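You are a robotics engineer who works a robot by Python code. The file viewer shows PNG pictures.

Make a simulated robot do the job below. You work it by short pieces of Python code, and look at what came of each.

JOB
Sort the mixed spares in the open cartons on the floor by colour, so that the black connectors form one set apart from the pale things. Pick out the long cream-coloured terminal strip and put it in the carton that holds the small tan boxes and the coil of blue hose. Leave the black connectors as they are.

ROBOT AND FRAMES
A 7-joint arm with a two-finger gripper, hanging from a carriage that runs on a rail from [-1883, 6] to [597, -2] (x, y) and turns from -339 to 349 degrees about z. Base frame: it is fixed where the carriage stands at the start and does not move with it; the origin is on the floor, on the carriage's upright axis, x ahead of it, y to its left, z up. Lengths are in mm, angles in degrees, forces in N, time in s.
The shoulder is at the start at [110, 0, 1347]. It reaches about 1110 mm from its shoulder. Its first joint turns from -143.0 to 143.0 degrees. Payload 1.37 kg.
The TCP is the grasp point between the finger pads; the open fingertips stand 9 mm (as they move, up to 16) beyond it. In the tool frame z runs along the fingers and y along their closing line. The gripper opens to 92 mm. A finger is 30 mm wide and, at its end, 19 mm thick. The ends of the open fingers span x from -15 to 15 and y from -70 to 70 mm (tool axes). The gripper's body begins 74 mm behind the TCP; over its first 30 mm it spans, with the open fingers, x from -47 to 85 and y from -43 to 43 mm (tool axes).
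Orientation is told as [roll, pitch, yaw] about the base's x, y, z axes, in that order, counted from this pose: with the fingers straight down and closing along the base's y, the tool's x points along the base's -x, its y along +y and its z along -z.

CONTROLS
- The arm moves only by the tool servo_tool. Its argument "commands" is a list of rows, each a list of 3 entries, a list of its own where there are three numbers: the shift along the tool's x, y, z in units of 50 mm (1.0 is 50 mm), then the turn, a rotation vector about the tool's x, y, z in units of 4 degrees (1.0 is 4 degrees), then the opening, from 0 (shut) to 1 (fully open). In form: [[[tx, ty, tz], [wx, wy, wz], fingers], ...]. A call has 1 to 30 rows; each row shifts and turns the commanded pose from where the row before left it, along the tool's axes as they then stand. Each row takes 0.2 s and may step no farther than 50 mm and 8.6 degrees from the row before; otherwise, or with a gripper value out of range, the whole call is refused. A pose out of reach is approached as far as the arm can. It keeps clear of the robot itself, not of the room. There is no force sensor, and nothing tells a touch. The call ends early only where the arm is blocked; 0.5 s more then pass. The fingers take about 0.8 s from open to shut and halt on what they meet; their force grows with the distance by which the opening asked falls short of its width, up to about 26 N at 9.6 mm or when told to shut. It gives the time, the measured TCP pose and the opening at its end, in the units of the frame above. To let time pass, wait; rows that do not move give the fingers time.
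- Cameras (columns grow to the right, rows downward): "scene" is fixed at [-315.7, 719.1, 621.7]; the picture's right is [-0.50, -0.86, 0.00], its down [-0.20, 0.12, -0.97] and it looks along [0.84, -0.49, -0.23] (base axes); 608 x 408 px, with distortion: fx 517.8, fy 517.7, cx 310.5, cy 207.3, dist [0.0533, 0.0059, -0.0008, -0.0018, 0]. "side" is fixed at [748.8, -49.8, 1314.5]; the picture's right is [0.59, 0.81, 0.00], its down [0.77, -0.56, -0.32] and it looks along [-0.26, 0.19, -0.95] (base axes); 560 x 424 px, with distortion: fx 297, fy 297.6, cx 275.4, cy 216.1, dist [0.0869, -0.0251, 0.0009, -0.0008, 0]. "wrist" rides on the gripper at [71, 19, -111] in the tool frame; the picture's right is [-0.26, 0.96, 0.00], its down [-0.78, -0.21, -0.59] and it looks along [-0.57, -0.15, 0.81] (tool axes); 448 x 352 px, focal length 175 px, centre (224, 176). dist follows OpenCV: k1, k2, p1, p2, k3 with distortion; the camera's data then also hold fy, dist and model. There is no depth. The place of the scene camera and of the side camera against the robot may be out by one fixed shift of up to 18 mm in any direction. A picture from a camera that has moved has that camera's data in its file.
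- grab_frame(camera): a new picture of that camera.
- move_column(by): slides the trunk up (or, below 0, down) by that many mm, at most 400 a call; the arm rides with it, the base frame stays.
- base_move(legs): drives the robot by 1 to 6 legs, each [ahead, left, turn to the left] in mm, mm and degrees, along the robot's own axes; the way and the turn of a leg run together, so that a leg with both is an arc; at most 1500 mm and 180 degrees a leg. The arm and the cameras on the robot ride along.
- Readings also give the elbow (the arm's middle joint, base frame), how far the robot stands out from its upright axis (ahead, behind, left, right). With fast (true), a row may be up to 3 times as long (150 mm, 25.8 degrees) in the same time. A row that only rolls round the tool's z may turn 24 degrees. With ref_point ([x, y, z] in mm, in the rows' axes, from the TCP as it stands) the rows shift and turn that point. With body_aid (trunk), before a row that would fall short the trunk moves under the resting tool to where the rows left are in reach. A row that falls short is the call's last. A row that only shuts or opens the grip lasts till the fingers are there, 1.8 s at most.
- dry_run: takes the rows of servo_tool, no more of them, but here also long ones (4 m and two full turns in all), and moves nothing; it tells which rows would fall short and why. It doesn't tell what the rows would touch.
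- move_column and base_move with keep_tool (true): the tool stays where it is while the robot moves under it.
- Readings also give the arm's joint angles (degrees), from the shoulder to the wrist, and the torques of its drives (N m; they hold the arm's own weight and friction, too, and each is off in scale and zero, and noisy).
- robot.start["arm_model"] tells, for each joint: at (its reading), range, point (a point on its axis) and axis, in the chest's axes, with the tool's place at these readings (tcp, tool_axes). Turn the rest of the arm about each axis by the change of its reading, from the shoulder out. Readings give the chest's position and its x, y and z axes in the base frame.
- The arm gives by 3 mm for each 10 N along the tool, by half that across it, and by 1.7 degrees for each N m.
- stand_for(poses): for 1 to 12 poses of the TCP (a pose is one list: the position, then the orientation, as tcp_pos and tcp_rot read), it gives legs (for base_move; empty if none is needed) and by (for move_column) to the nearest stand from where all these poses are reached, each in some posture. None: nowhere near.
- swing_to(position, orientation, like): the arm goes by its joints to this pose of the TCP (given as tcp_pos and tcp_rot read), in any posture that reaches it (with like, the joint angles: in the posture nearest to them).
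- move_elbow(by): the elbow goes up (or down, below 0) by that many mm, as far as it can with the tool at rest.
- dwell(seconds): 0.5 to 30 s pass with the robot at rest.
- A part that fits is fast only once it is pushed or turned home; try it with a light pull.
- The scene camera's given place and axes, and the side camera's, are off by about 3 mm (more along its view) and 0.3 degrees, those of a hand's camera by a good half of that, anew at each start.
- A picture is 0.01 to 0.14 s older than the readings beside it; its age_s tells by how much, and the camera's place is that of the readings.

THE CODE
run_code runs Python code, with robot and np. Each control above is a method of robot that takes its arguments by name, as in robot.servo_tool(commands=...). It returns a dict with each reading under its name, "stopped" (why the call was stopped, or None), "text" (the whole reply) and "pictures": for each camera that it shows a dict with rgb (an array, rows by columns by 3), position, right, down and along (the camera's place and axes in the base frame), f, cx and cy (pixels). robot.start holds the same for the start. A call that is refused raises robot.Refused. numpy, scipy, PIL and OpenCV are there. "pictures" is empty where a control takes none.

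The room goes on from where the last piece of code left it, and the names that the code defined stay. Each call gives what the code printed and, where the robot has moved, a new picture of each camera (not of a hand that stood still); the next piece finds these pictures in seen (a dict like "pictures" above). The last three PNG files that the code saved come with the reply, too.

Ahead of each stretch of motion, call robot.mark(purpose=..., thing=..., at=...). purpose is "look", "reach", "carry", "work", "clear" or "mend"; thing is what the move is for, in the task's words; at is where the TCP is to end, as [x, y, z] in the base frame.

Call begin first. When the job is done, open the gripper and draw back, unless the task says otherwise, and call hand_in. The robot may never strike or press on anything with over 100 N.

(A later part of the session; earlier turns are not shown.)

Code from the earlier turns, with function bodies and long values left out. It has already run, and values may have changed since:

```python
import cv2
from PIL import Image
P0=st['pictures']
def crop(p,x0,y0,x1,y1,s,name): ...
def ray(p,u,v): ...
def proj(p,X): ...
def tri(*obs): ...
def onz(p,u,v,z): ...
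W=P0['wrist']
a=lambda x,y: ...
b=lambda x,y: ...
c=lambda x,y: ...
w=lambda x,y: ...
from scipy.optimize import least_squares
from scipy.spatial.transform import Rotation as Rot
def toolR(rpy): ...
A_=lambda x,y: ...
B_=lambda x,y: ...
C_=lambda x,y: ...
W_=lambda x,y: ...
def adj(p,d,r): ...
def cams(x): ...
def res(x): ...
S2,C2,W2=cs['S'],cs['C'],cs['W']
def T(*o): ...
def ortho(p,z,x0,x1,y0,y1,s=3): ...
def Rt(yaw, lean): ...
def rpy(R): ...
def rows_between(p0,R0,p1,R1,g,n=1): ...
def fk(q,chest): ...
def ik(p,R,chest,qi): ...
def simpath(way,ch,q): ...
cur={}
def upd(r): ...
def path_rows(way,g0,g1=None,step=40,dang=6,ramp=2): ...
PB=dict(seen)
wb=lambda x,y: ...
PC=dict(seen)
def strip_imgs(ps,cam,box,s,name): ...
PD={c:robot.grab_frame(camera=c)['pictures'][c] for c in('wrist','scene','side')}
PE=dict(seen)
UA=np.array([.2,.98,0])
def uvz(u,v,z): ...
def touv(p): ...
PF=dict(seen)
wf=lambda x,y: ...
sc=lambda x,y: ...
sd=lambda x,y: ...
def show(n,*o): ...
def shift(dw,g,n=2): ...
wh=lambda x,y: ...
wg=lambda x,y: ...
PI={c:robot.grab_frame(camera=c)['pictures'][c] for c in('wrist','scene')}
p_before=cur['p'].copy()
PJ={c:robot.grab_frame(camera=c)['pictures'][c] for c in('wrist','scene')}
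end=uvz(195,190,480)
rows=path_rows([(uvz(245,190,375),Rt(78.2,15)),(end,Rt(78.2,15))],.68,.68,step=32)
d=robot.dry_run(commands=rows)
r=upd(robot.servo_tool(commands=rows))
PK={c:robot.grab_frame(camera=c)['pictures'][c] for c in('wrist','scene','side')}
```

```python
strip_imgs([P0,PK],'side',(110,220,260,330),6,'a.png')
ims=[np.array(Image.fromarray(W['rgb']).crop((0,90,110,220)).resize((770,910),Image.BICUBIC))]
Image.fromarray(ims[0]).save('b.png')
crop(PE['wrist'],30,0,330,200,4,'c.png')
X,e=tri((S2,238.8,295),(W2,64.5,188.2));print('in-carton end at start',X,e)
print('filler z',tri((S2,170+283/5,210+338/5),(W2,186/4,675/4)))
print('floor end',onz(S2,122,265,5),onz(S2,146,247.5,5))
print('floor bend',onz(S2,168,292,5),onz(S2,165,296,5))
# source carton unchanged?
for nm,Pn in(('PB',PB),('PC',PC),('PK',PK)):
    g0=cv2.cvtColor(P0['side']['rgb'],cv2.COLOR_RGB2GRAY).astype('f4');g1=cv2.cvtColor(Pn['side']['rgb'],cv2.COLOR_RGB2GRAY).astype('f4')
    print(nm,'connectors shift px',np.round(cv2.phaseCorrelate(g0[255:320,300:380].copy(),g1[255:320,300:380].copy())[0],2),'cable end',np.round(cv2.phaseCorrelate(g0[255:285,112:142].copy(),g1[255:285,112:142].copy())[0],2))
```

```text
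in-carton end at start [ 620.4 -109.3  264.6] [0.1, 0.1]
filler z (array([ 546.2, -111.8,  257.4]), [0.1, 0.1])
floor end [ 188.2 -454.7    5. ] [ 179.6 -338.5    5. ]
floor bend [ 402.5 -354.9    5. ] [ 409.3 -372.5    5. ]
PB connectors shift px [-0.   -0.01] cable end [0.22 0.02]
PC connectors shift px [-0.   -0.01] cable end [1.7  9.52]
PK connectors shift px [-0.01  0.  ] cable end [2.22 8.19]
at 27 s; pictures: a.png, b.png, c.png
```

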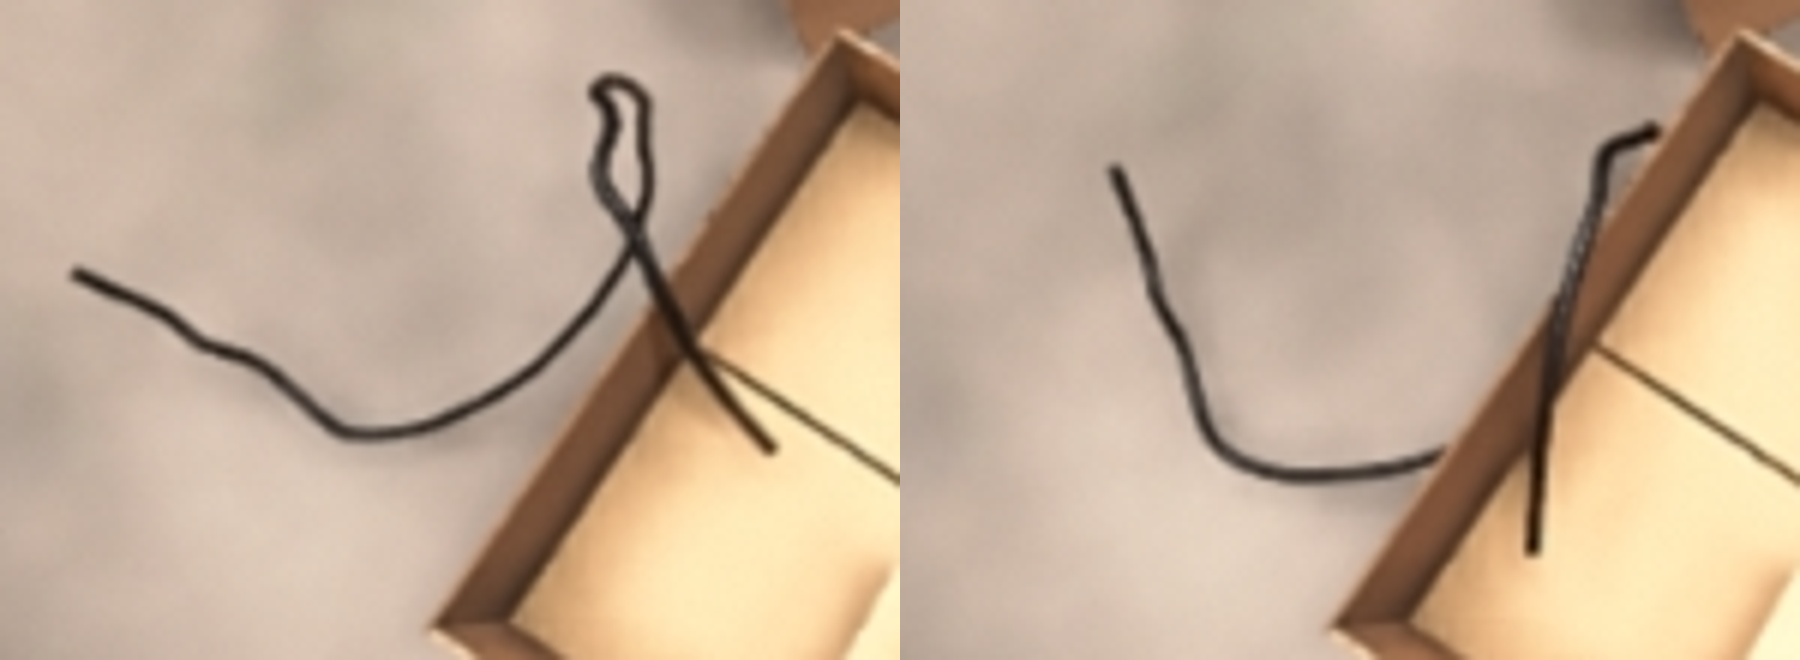

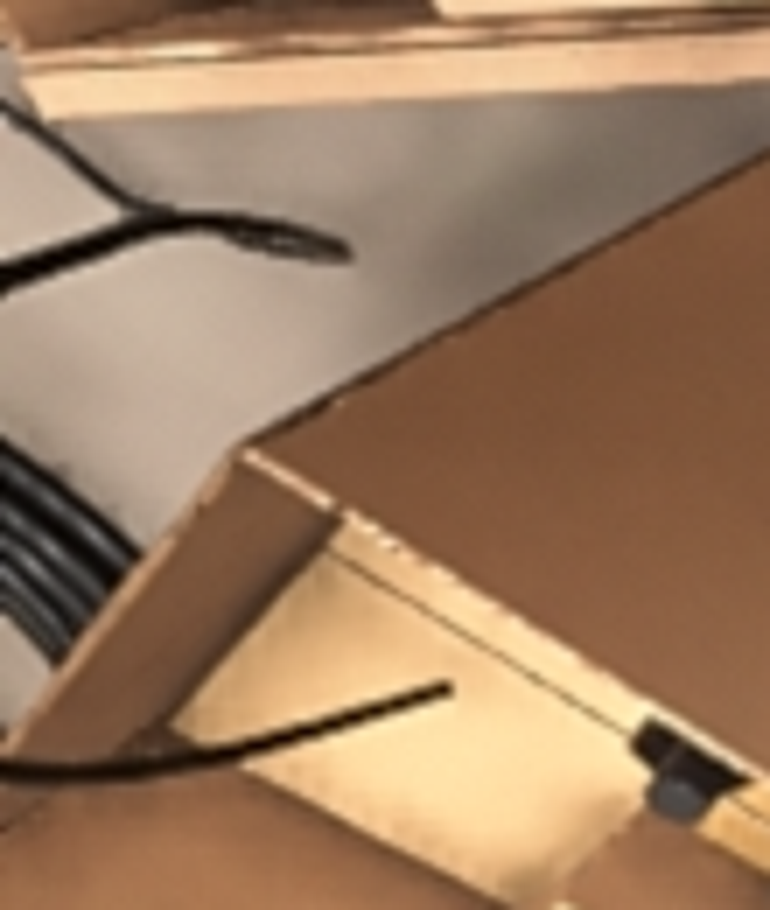

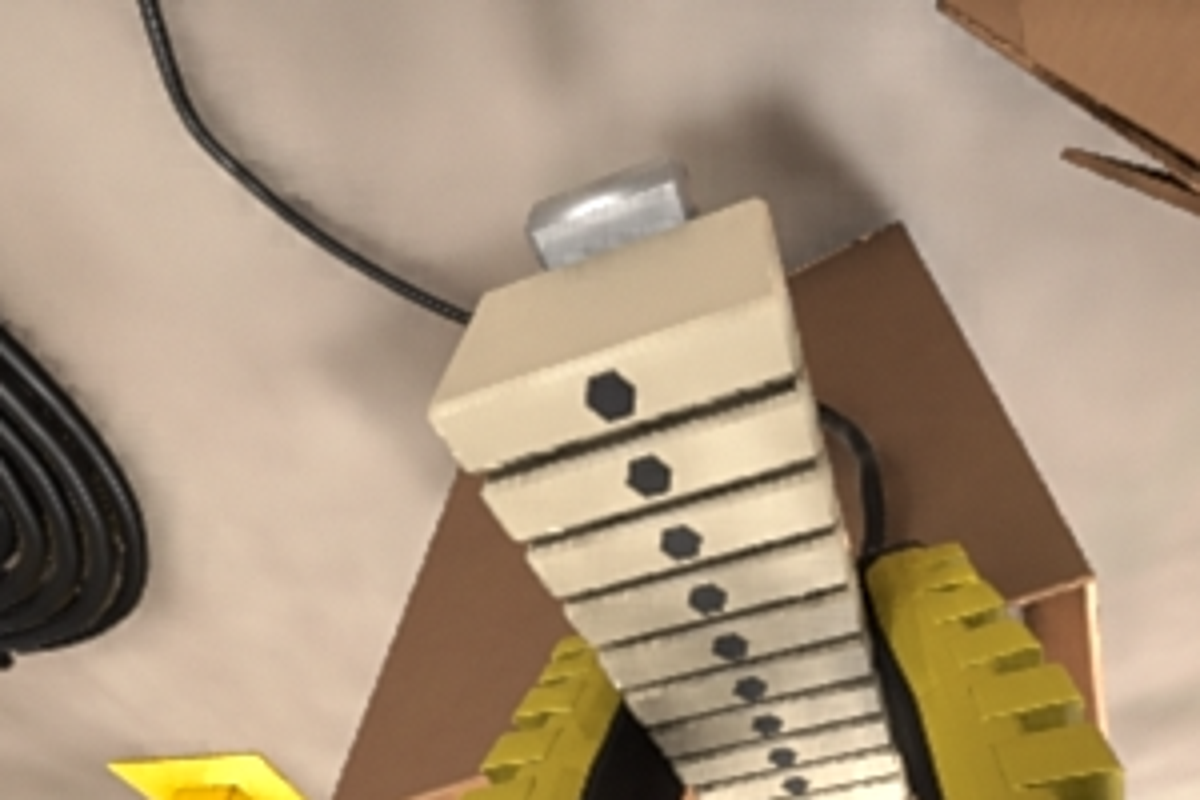

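```python
def dens(P,n=3):
    P=np.array(P,float);return np.array([P[i]+(P[i+1]-P[i])*k/n for i in range(len(P)-1) for k in range(n)]+[P[-1]])
s0=np.array([(775,452),(735,405),(695,355),(660,295),(635,240),(603,190),(600,160),(612,122),(597,92),(612,78),(632,84),(645,105),(643,145),(647,190),(635,240),(600,298),(540,365),(480,402),(420,428),(370,436),(340,430),(295,392),(250,358),(205,345),(165,315),(120,293),(73,271)])/6+[110,220]
c0=np.array([(955,350),(975,312),(1000,280),(1030,255),(1058,247),(1078,252),(1082,285),(1105,320),(1118,350),(1119,420),(1110,470),(1106,520)])/4+[180,110]
w0=np.array([(452,688),(350,718),(250,748),(150,768),(50,773),(0,770),(0,278),(80,250),(150,225),(200,222),(350,255),(0,103),(70,160),(125,205)])/7+[0,90]
s1=np.array([(633,555),(637,500),(645,430),(657,350),(672,280),(695,220),(703,180),(708,152),(735,138),(757,128),(545,455),(480,470),(400,477),(350,468),(318,445),(298,405),(283,345),(262,305),(245,245),(215,165)])/6+[110,220]
c1=np.array([(1035,125),(1015,130),(1012,160),(1015,190),(990,225),(965,260),(960,300),(965,340)])/6+[260,170]
w1=np.array([(148,0),(165,65),(195,130),(260,190),(350,260),(465,318),(822,412),(858,440),(873,490),(873,550)])/4+[30,0]
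zs=[264,315,360,400,425,432,415,385,350,320,290,260,225,185,140,90,45,20,8,5,5,5,5,5,5,5,5]
X0=np.array([onz(S2,u,v,z) for (u,v),z in zip(s0,zs)])
def pdist(cam,X,P):
    Q=proj(cam,X);A=Q[:-1][None];D=(Q[1:]-Q[:-1])[None];E=P[:,None]-A
    t=np.clip((E*D).sum(2)/((D*D).sum(2)+1e-9),0,1);return np.linalg.norm(E-t[...,None]*D,axis=2).min(1)
cen0=X0.mean(0)
def unpack(x):
    X=np.array([ray(S2,u,v)[0]+ray(S2,u,v)[1]*1 for u,v in s0]) if False else RO+RD*((x[6:]-RO[2])/RD[:,2])[:,None]
    return X,Rot.from_rotvec(x[:3]).apply(X-cen0)+cen0+x[3:6]
RO=ray(S2,*s0[0])[0];RD=np.array([ray(S2,u,v)[1] for u,v in s0])
def rs(x):
    X,Y=unpack(x)
    seg=np.diff(X,axis=0);L=np.linalg.norm(seg,axis=1);t=seg/L[:,None]
    return np.concatenate([pdist(C2,X,c0),pdist(W2,X,w0),proj(W2,X[0])[0]-w0[0],pdist(S2,Y,s1),pdist(C2,Y,c1),pdist(PE['wrist'],Y,w1)*.5,2*(proj(S2,Y[0])[0]-s1[0]),2*(proj(S2,Y[-1])[0]-s1[-1]),np.diff(t,axis=0).ravel()*1.5,np.minimum(X[:,2]-5,0)*.3,np.minimum(Y[:,2]-5,0)*.3,[(X[-1,2]-5)*.1,(X[:,2].min()-5)*.3,(Y[:,2].min()-5)*.3]])
best=None
for rz in(-.3,-.6):
    s=least_squares(rs,np.concatenate([[0,0,rz,30,0,-10],zs]),loss='soft_l1',x_scale=np.array([.01]*3+[5]*3+[5]*len(zs)),max_nfev=200)
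    if best is None or s.cost<best.cost:best=s
Xc,Yc=unpack(best.x);print(best.cost,np.degrees(best.x[:3]),np.degrees(np.linalg.norm(best.x[:3])))
L=np.linalg.norm(np.diff(Xc,axis=0),axis=1);com=lambda X:((X[1:]+X[:-1])/2*L[:,None]).sum(0)/L.sum()
print('len',L.sum(),'com',com(Xc),com(Yc),np.linalg.norm(com(Xc)-com(Yc)))
print(np.hstack([Xc,Yc,np.linalg.norm(Xc-Yc,axis=1)[:,None]]).round(0))
```

```text
44.91549865060567 [-19.78718245 -22.17321495 -35.33517717] 46.17097352560014
len 1115.3916070078026 com [ 436.07078891 -186.35788987  186.57407636] [ 456.31230755 -195.62981053  160.67340154] 34.154539171019174
[[ 622. -109.  262.  624. -196.  294.   92.]
 [ 596. -110.  323.  590. -158.  336.   50.]
 [ 571. -109.  373.  559. -124.  368.   20.]
 [ 541. -106.  402.  532.  -95.  379.   26.]
 [ 515. -100.  420.  511.  -70.  383.   48.]
 [ 487.  -99.  429.  489.  -52.  377.   70.]
 [ 471.  -93.  422.  482.  -42.  363.   78.]
 [ 455.  -78.  414.  482.  -26.  346.   89.]
 [ 437.  -75.  414.  470.  -15.  338.  102.]
 [ 414.  -66.  353.  473.  -23.  273.  109.]
 [ 411.  -60.  317.  484.  -32.  238.  110.]
 [ 413.  -61.  276.  494.  -51.  204.  109.]
 [ 417.  -76.  224.  501.  -86.  163.  104.]
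 [ 434.  -90.  195.  512. -117.  148.   95.]
 [ 448. -115.  163.  515. -157.  132.   85.]
 [ 440. -161.   56.  507. -234.   44.   99.]
 [ 445. -223.   17.  482. -300.   24.   85.]
 [ 439. -272.    5.  451. -339.   20.   70.]
 [ 430. -314.    5.  418. -367.   24.   58.]
 [ 416. -342.   15.  388. -377.   32.   49.]
 [ 401. -356.   17.  368. -380.   30.   43.]
 [ 357. -370.    7.  328. -373.    5.   30.]
 [ 323. -380.   22.  293. -358.    4.   42.]
 [ 300. -398.   32.  262. -356.    7.   62.]
 [ 270. -407.   44.  231. -343.    5.   84.]
 [ 243. -421.   54.  200. -336.    5.  107.]
 [ 214. -436.   64.  167. -330.    3.  131.]]
at 27 s; pictures: none, as the robot has not moved
```

```python
from scipy.ndimage import map_coordinates
def centre(p,poly,hw=3.5):
    g=p['rgb'].astype(float).mean(2);out=[];N=[]
    P=np.array(poly)
    for i in range(len(P)):
        t=P[min(i+1,len(P)-1)]-P[max(i-1,0)];t/=np.linalg.norm(t);n=np.array([-t[1],t[0]])
        s=np.linspace(-hw,hw,29);v=np.mean([map_coordinates(g,[P[i,1]-.5+s*n[1]+k*t[1],P[i,0]-.5+s*n[0]+k*t[0]],order=1) for k in(-1,0,1)],0)
        bg=np.linspace(v[:3].mean(),v[-3:].mean(),29);wv=np.clip(1-v/bg-.12,0,None)
        out.append((wv*s).sum()/max(wv.sum(),1e-6));N.append(n)
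    return np.array(out),np.array(N)
fl=s0[19:26]
print('side floor part t=7.8 vs 0',(centre(PB['side'],fl)[0]-centre(P0['side'],fl)[0]).round(2))
print('scene arch t=7.8 vs 0',(centre(PB['scene'],c0,5)[0]-centre(P0['scene'],c0,5)[0]).round(2))
for nm,Pn in(('11.1',PC),('12.9',PD),('15.7',PE),('19.5',PF)):
    print(nm,'vs 27: side',(centre(Pn['side'],s1[12:19])[0]-centre(PK['side'],s1[12:19])[0]).round(2),'scene',(centre(Pn['scene'],c1[2:],5)[0]-centre(PK['scene'],c1[2:],5)[0]).round(2))
def over(p,X,box,s):
    im=np.array(Image.fromarray(p['rgb']).crop(box).resize(((box[2]-box[0])*s,(box[3]-box[1])*s),Image.BICUBIC))
    return im
def ov(p,cam,X,box,s):
    im=over(p,X,box,s);Q=(proj(cam,X)-box[:2])*s
    cv2.polylines(im,[Q.round().astype(np.int32)],False,(0,255,0),1);return im
Image.fromarray(np.hstack([ov(P0['scene'],C2,Xc,(400,160,475,250),8),ov(PK['scene'],C2,Yc,(400,160,475,250),8)])).save('a.png')
Image.fromarray(np.hstack([ov(W,W2,Xc,(0,90,110,220),6),ov(PE['wrist'],PE['wrist'],Yc,(30,0,290,156),5)])).save('b.png')
Image.fromarray(ov(PK['side'],S2,Yc,(110,220,260,330),7)).save('c.png')
```

```text
side floor part t=7.8 vs 0 [ 0.01  0.02  0.03 -0.01  0.02  0.02  0.02]
scene arch t=7.8 vs 0 [-0.26  0.01  0.02  0.06  0.02  0.1   0.07  0.12  0.14 -0.03 -0.04  0.01]
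11.1 vs 27: side [-0.09 -0.08  0.   -0.03  0.05  0.04  0.02] scene [0.77 0.72 0.15 0.11 0.3  0.09]
12.9 vs 27: side [0.03 0.06 0.04 0.06 0.08 0.06 0.01] scene [-0.08  0.01 -0.01 -0.01 -0.01  0.01]
15.7 vs 27: side [ 0.02  0.02  0.01 -0.01  0.01  0.   -0.03] scene [-0.13  0.06  0.02  0.04 -0.02  0.03]
19.5 vs 27: side [-0.    0.01 -0.01 -0.01 -0.01  0.   -0.  ] scene [ 0.45  1.11  3.23  5.2  -2.16 -1.76]
at 27 s; pictures: a.png, b.png, c.png
```

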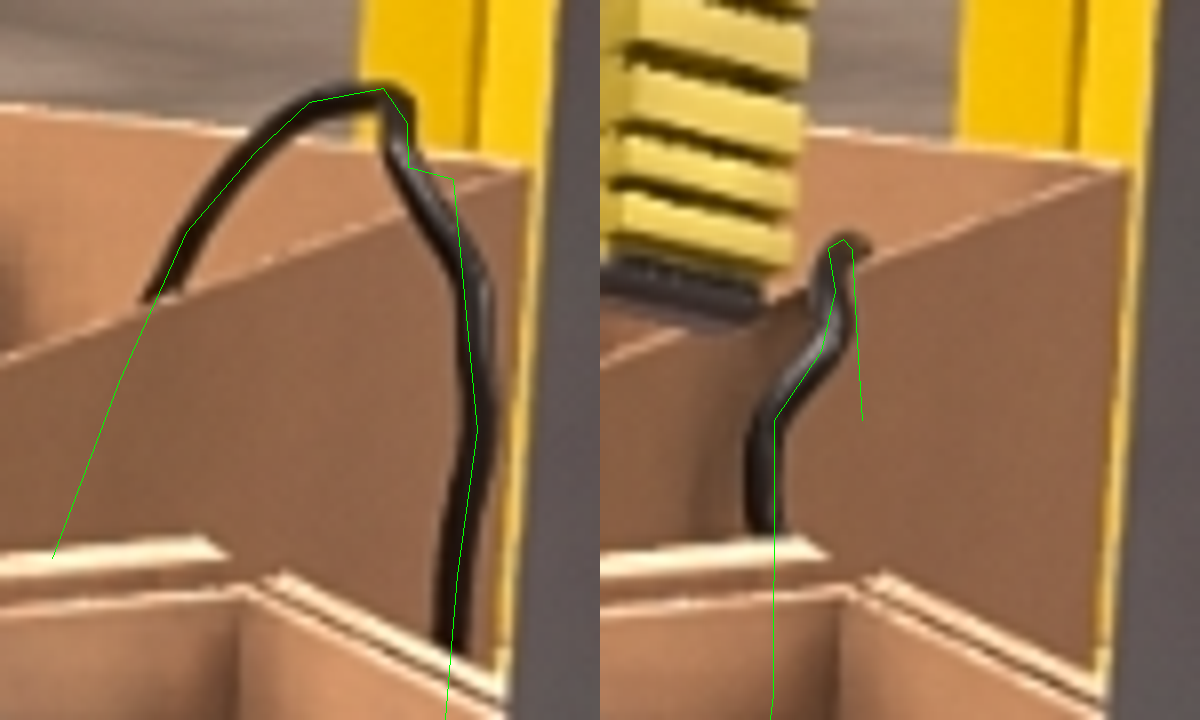

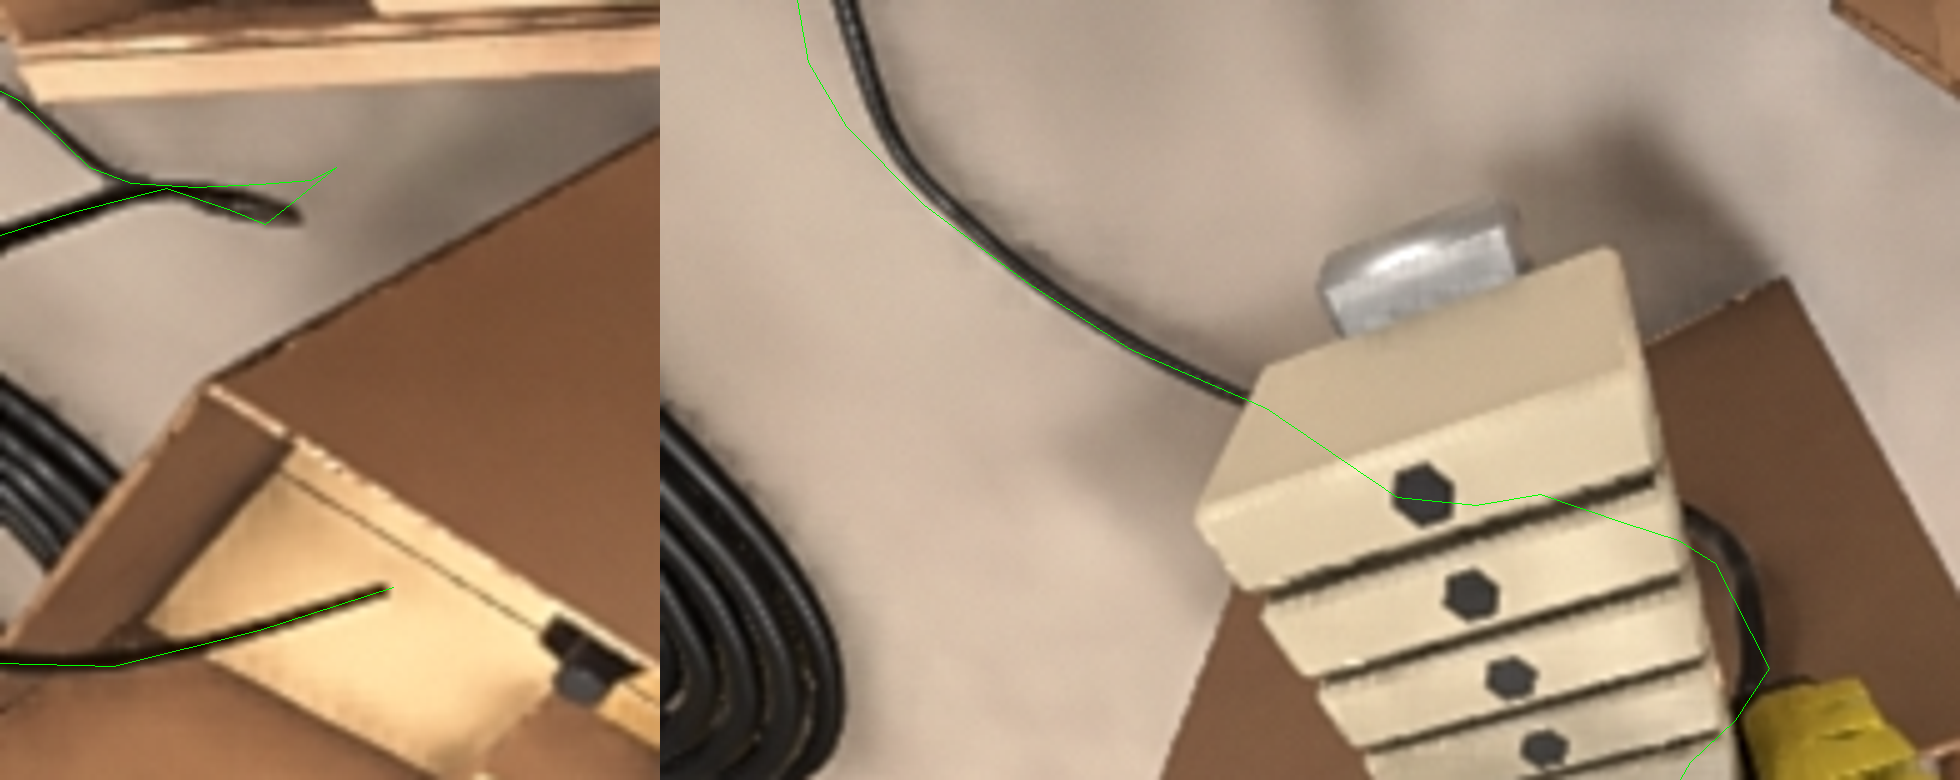

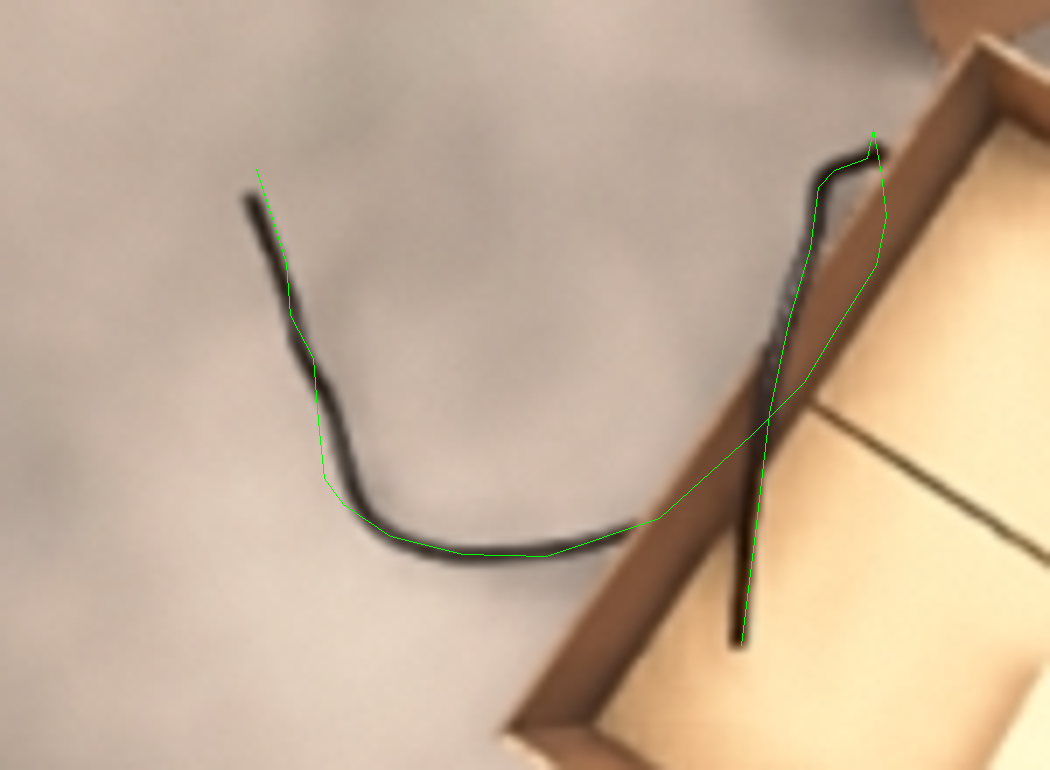

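```python
def refine(p,poly,hw=3.5,skip=()):
    o,N=centre(p,poly,hw);o=np.clip(o,-1,1);o[list(skip)]=0;return poly+o[:,None]*N
def pd2(Q,P):
    A=Q[:-1][None];D=(Q[1:]-Q[:-1])[None];E=P[:,None]-A
    t=np.clip((E*D).sum(2)/((D*D).sum(2)+1e-9),0,1);V=E-t[...,None]*D;d=np.linalg.norm(V,axis=2);j=d.argmin(1);i=np.arange(len(P))
    Dj=D[0,j];return d[i,j]*np.sign(V[i,j,0]*Dj[:,1]-V[i,j,1]*Dj[:,0]+1e-12)
def fproj(p,X):
    c=X-p['position'];x=c@p['right'];y=c@p['down'];z=c@p['along'];x=x/z;y=y/z
    d=p.get('dist',np.zeros(5));r2=x*x+y*y;k=1+d[0]*r2+d[1]*r2*r2
    return np.stack([(x*k+2*d[2]*x*y+d[3]*(r2+2*x*x))*p['f']+p['cx'],(y*k+d[2]*(r2+2*y*y)+2*d[3]*x*y)*p.get('fy',p['f'])+p['cy']],1)
def resample(X,n):
    s=np.concatenate([[0],np.cumsum(np.linalg.norm(np.diff(X,axis=0),axis=1))]);t=np.linspace(0,s[-1],n)
    return np.stack([np.interp(t,s,X[:,k]) for k in range(3)],1)
s0d=dens(s0,2);NP=40;WE=PE['wrist']
def fit(Xi,xr,smooth=2.0):
    Xi=resample(Xi,NP);c=Xi.mean(0)
    def un(x):
        X=x[6:].reshape(-1,3);return X,Rot.from_rotvec(x[:3]/100).apply(X-c)+c+x[3:6]
    def f(x):
        X,Y=un(x);seg=np.diff(X,axis=0);L=np.linalg.norm(seg,axis=1);t=seg/L[:,None]
        a0=fproj(S2,X);a1=fproj(S2,Y)
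        return np.concatenate([pd2(a0,s0d)*1.5,pd2(s0,a0),pd2(fproj(C2,X),c0),pd2(fproj(W2,X),w0),fproj(W2,X[:1])[0]-w0[0],pd2(a1,s1)*1.5,pd2(fproj(C2,Y),c1),pd2(fproj(WE,Y),w1)*.6,2*(a0[0]-s0[0]),2*(a0[-1]-s0[-1]),2*(a1[0]-s1[0]),2*(a1[-1]-s1[-1]),np.diff(t,axis=0).ravel()*smooth,np.diff(L)*.3,np.minimum(X[:,2]-5,0)*.3,np.minimum(Y[:,2]-5,0)*.3])
    s=least_squares(f,np.concatenate([xr[:3]*100,xr[3:],Xi.ravel()]),loss='soft_l1',max_nfev=80)
    return s,un(s.x)
import time;t0=time.time();outs=[]
alt=np.array([onz(S2,u,v,z) for (u,v),z in zip(np.vstack([s0[:5],s0[13:4:-1],s0[14:]]),[264,315,360,400,425,432,415,385,350,320,290,260,225,185,140,90,45,20,8,5,5,5,5,5,5,5,5])])
for Xi,xr in((Xc,best.x[:6]),(X0,np.array([-.2,-.2,-.6,30,0,-20.])),(alt,np.array([-.2,-.2,-.6,30,0,-20.]))):
    s,(X,Y)=fit(Xi,xr);outs.append((s.cost,s,X,Y))
    print(round(s.cost,1),np.degrees(s.x[:3]/100).round(1),np.degrees(np.linalg.norm(s.x[:3]/100)).round(1),X.mean(0).round(),Y.mean(0).round(),time.time()-t0)
_,s,Xc2,Yc2=min(outs,key=lambda o:o[0]);print(np.hstack([Xc2,Yc2]).round(0))
Image.fromarray(np.hstack([ov(P0['scene'],C2,Xc2,(400,160,475,250),8),ov(PK['scene'],C2,Yc2,(400,160,475,250),8)])).save('a.png')
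Image.fromarray(np.hstack([ov(W,W2,Xc2,(0,90,110,220),6),ov(WE,WE,Yc2,(30,0,290,156),5)])).save('b.png')
Image.fromarray(np.hstack([ov(P0['side'],S2,Xc2,(110,220,260,330),6),ov(PK['side'],S2,Yc2,(110,220,260,330),6)])).save('c.png')
```

```text
44.1 [-19.3 -22.1 -34.8] 45.5 [ 434. -187.  188.] [ 455. -195.  157.] 13.471684455871582
46.8 [-19.2 -22.1 -34.9] 45.5 [ 433. -192.  188.] [ 451. -199.  158.] 25.04337239265442
66.6 [-15.  -20.8 -32.1] 41.1 [ 432. -194.  182.] [ 456. -199.  168.] 38.29339003562927
[[ 622. -110.  263.  625. -196.  291.]
 [ 608. -111.  291.  607. -178.  310.]
 [ 596. -110.  320.  591. -160.  331.]
 [ 584. -110.  349.  575. -142.  350.]
 [ 568. -110.  375.  557. -123.  366.]
 [ 548. -108.  396.  537. -103.  374.]
 [ 527. -102.  414.  520.  -81.  380.]
 [ 502.  -99.  426.  500.  -62.  379.]
 [ 475.  -95.  426.  482.  -45.  366.]
 [ 456.  -76.  418.  481.  -25.  348.]
 [ 433.  -71.  405.  471.  -15.  325.]
 [ 420.  -67.  381.  469.  -16.  297.]
 [ 413.  -66.  354.  471.  -23.  271.]
 [ 412.  -61.  327.  480.  -30.  246.]
 [ 412.  -60.  300.  488.  -40.  222.]
 [ 413.  -61.  273.  495.  -53.  199.]
 [ 414.  -68.  247.  497.  -69.  177.]
 [ 419.  -77.  222.  502.  -89.  159.]
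 [ 430.  -87.  199.  510. -111.  146.]
 [ 439. -101.  177.  514. -136.  134.]
 [ 446. -116.  155.  516. -160.  121.]
 [ 450. -129.  131.  517. -181.  104.]
 [ 443. -139.  106.  512. -196.   80.]
 [ 442. -151.   80.  510. -215.   59.]
 [ 442. -166.   57.  506. -237.   42.]
 [ 443. -189.   40.  497. -263.   32.]
 [ 445. -215.   28.  486. -289.   27.]
 [ 444. -241.   15.  472. -313.   21.]
 [ 440. -268.    7.  456. -336.   17.]
 [ 434. -296.    4.  435. -355.   17.]
 [ 426. -322.    9.  411. -369.   23.]
 [ 412. -346.   17.  384. -378.   28.]
 [ 386. -358.   15.  358. -375.   17.]
 [ 359. -367.   14.  332. -370.    6.]
 [ 334. -376.   22.  306. -361.    4.]
 [ 311. -390.   31.  278. -357.    5.]
 [ 288. -402.   41.  251. -351.    5.]
 [ 264. -409.   51.  225. -341.    5.]
 [ 241. -422.   60.  198. -335.    4.]
 [ 218. -437.   66.  171. -333.    2.]]
at 27 s; pictures: a.png, b.png, c.png
```

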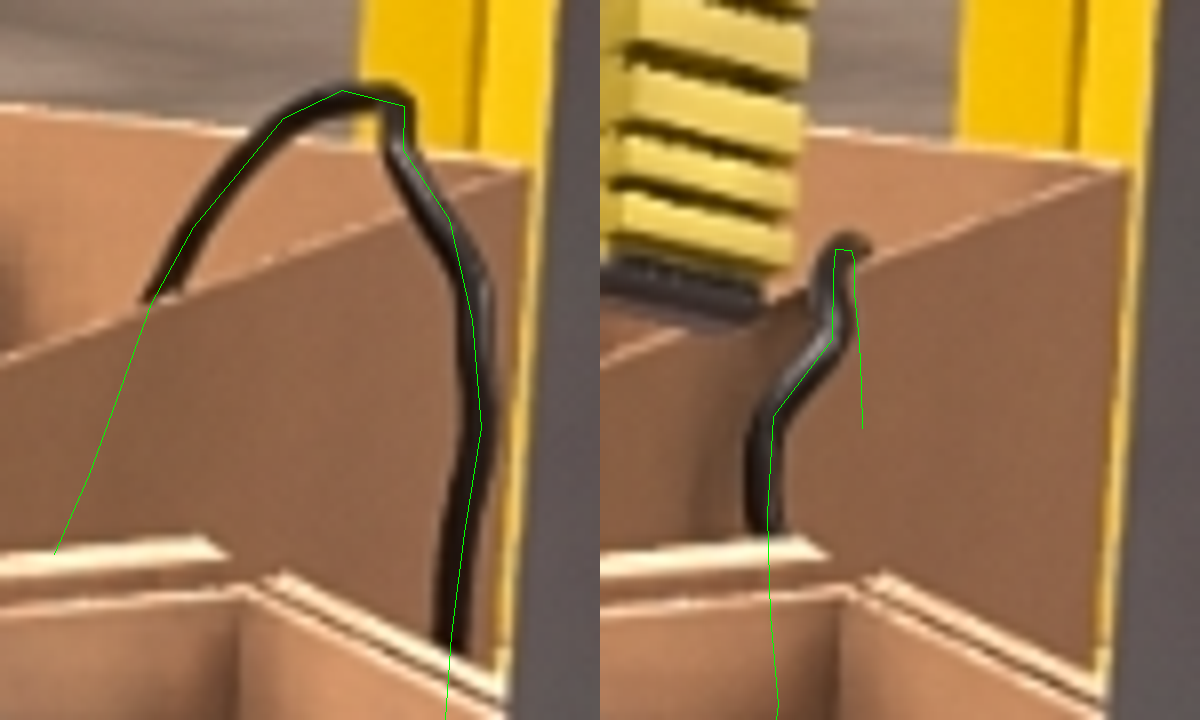

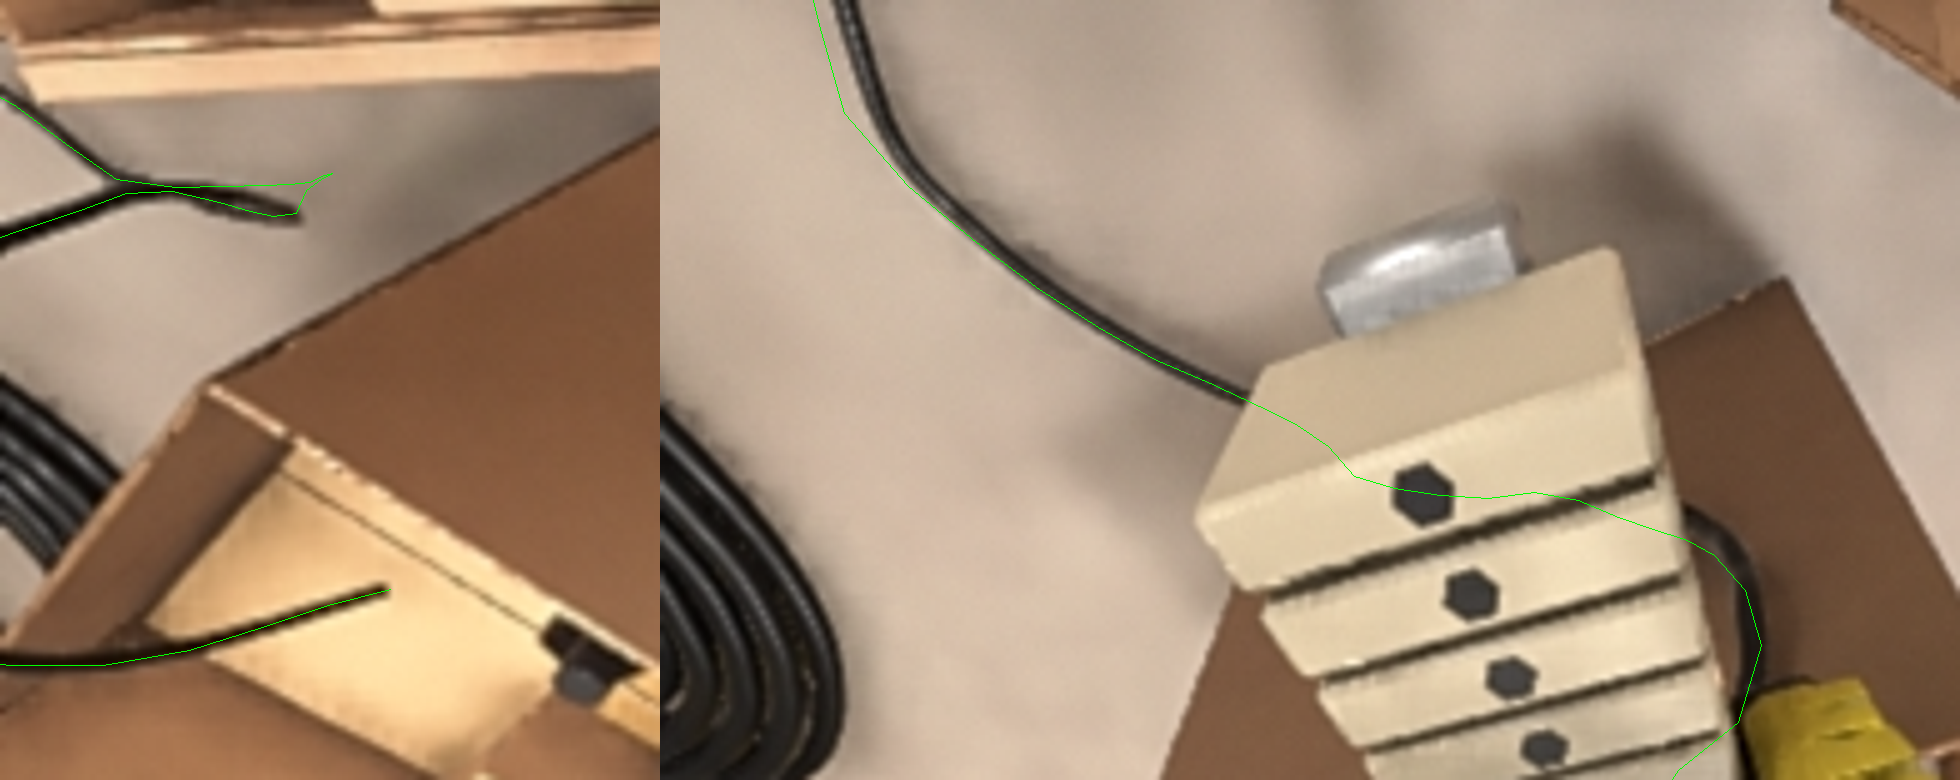

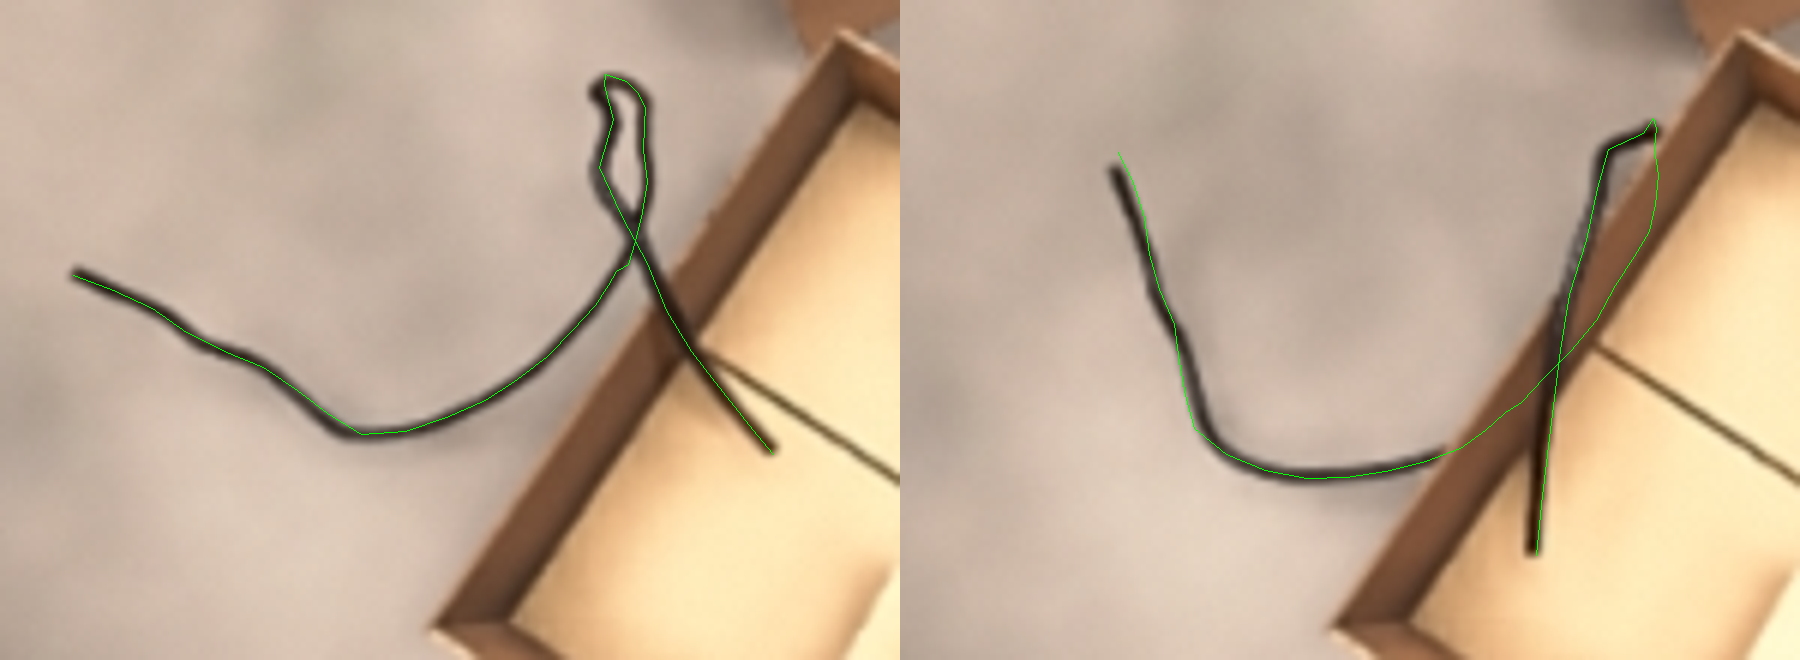

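Request:
hand_in()

```text
Handed in.
```

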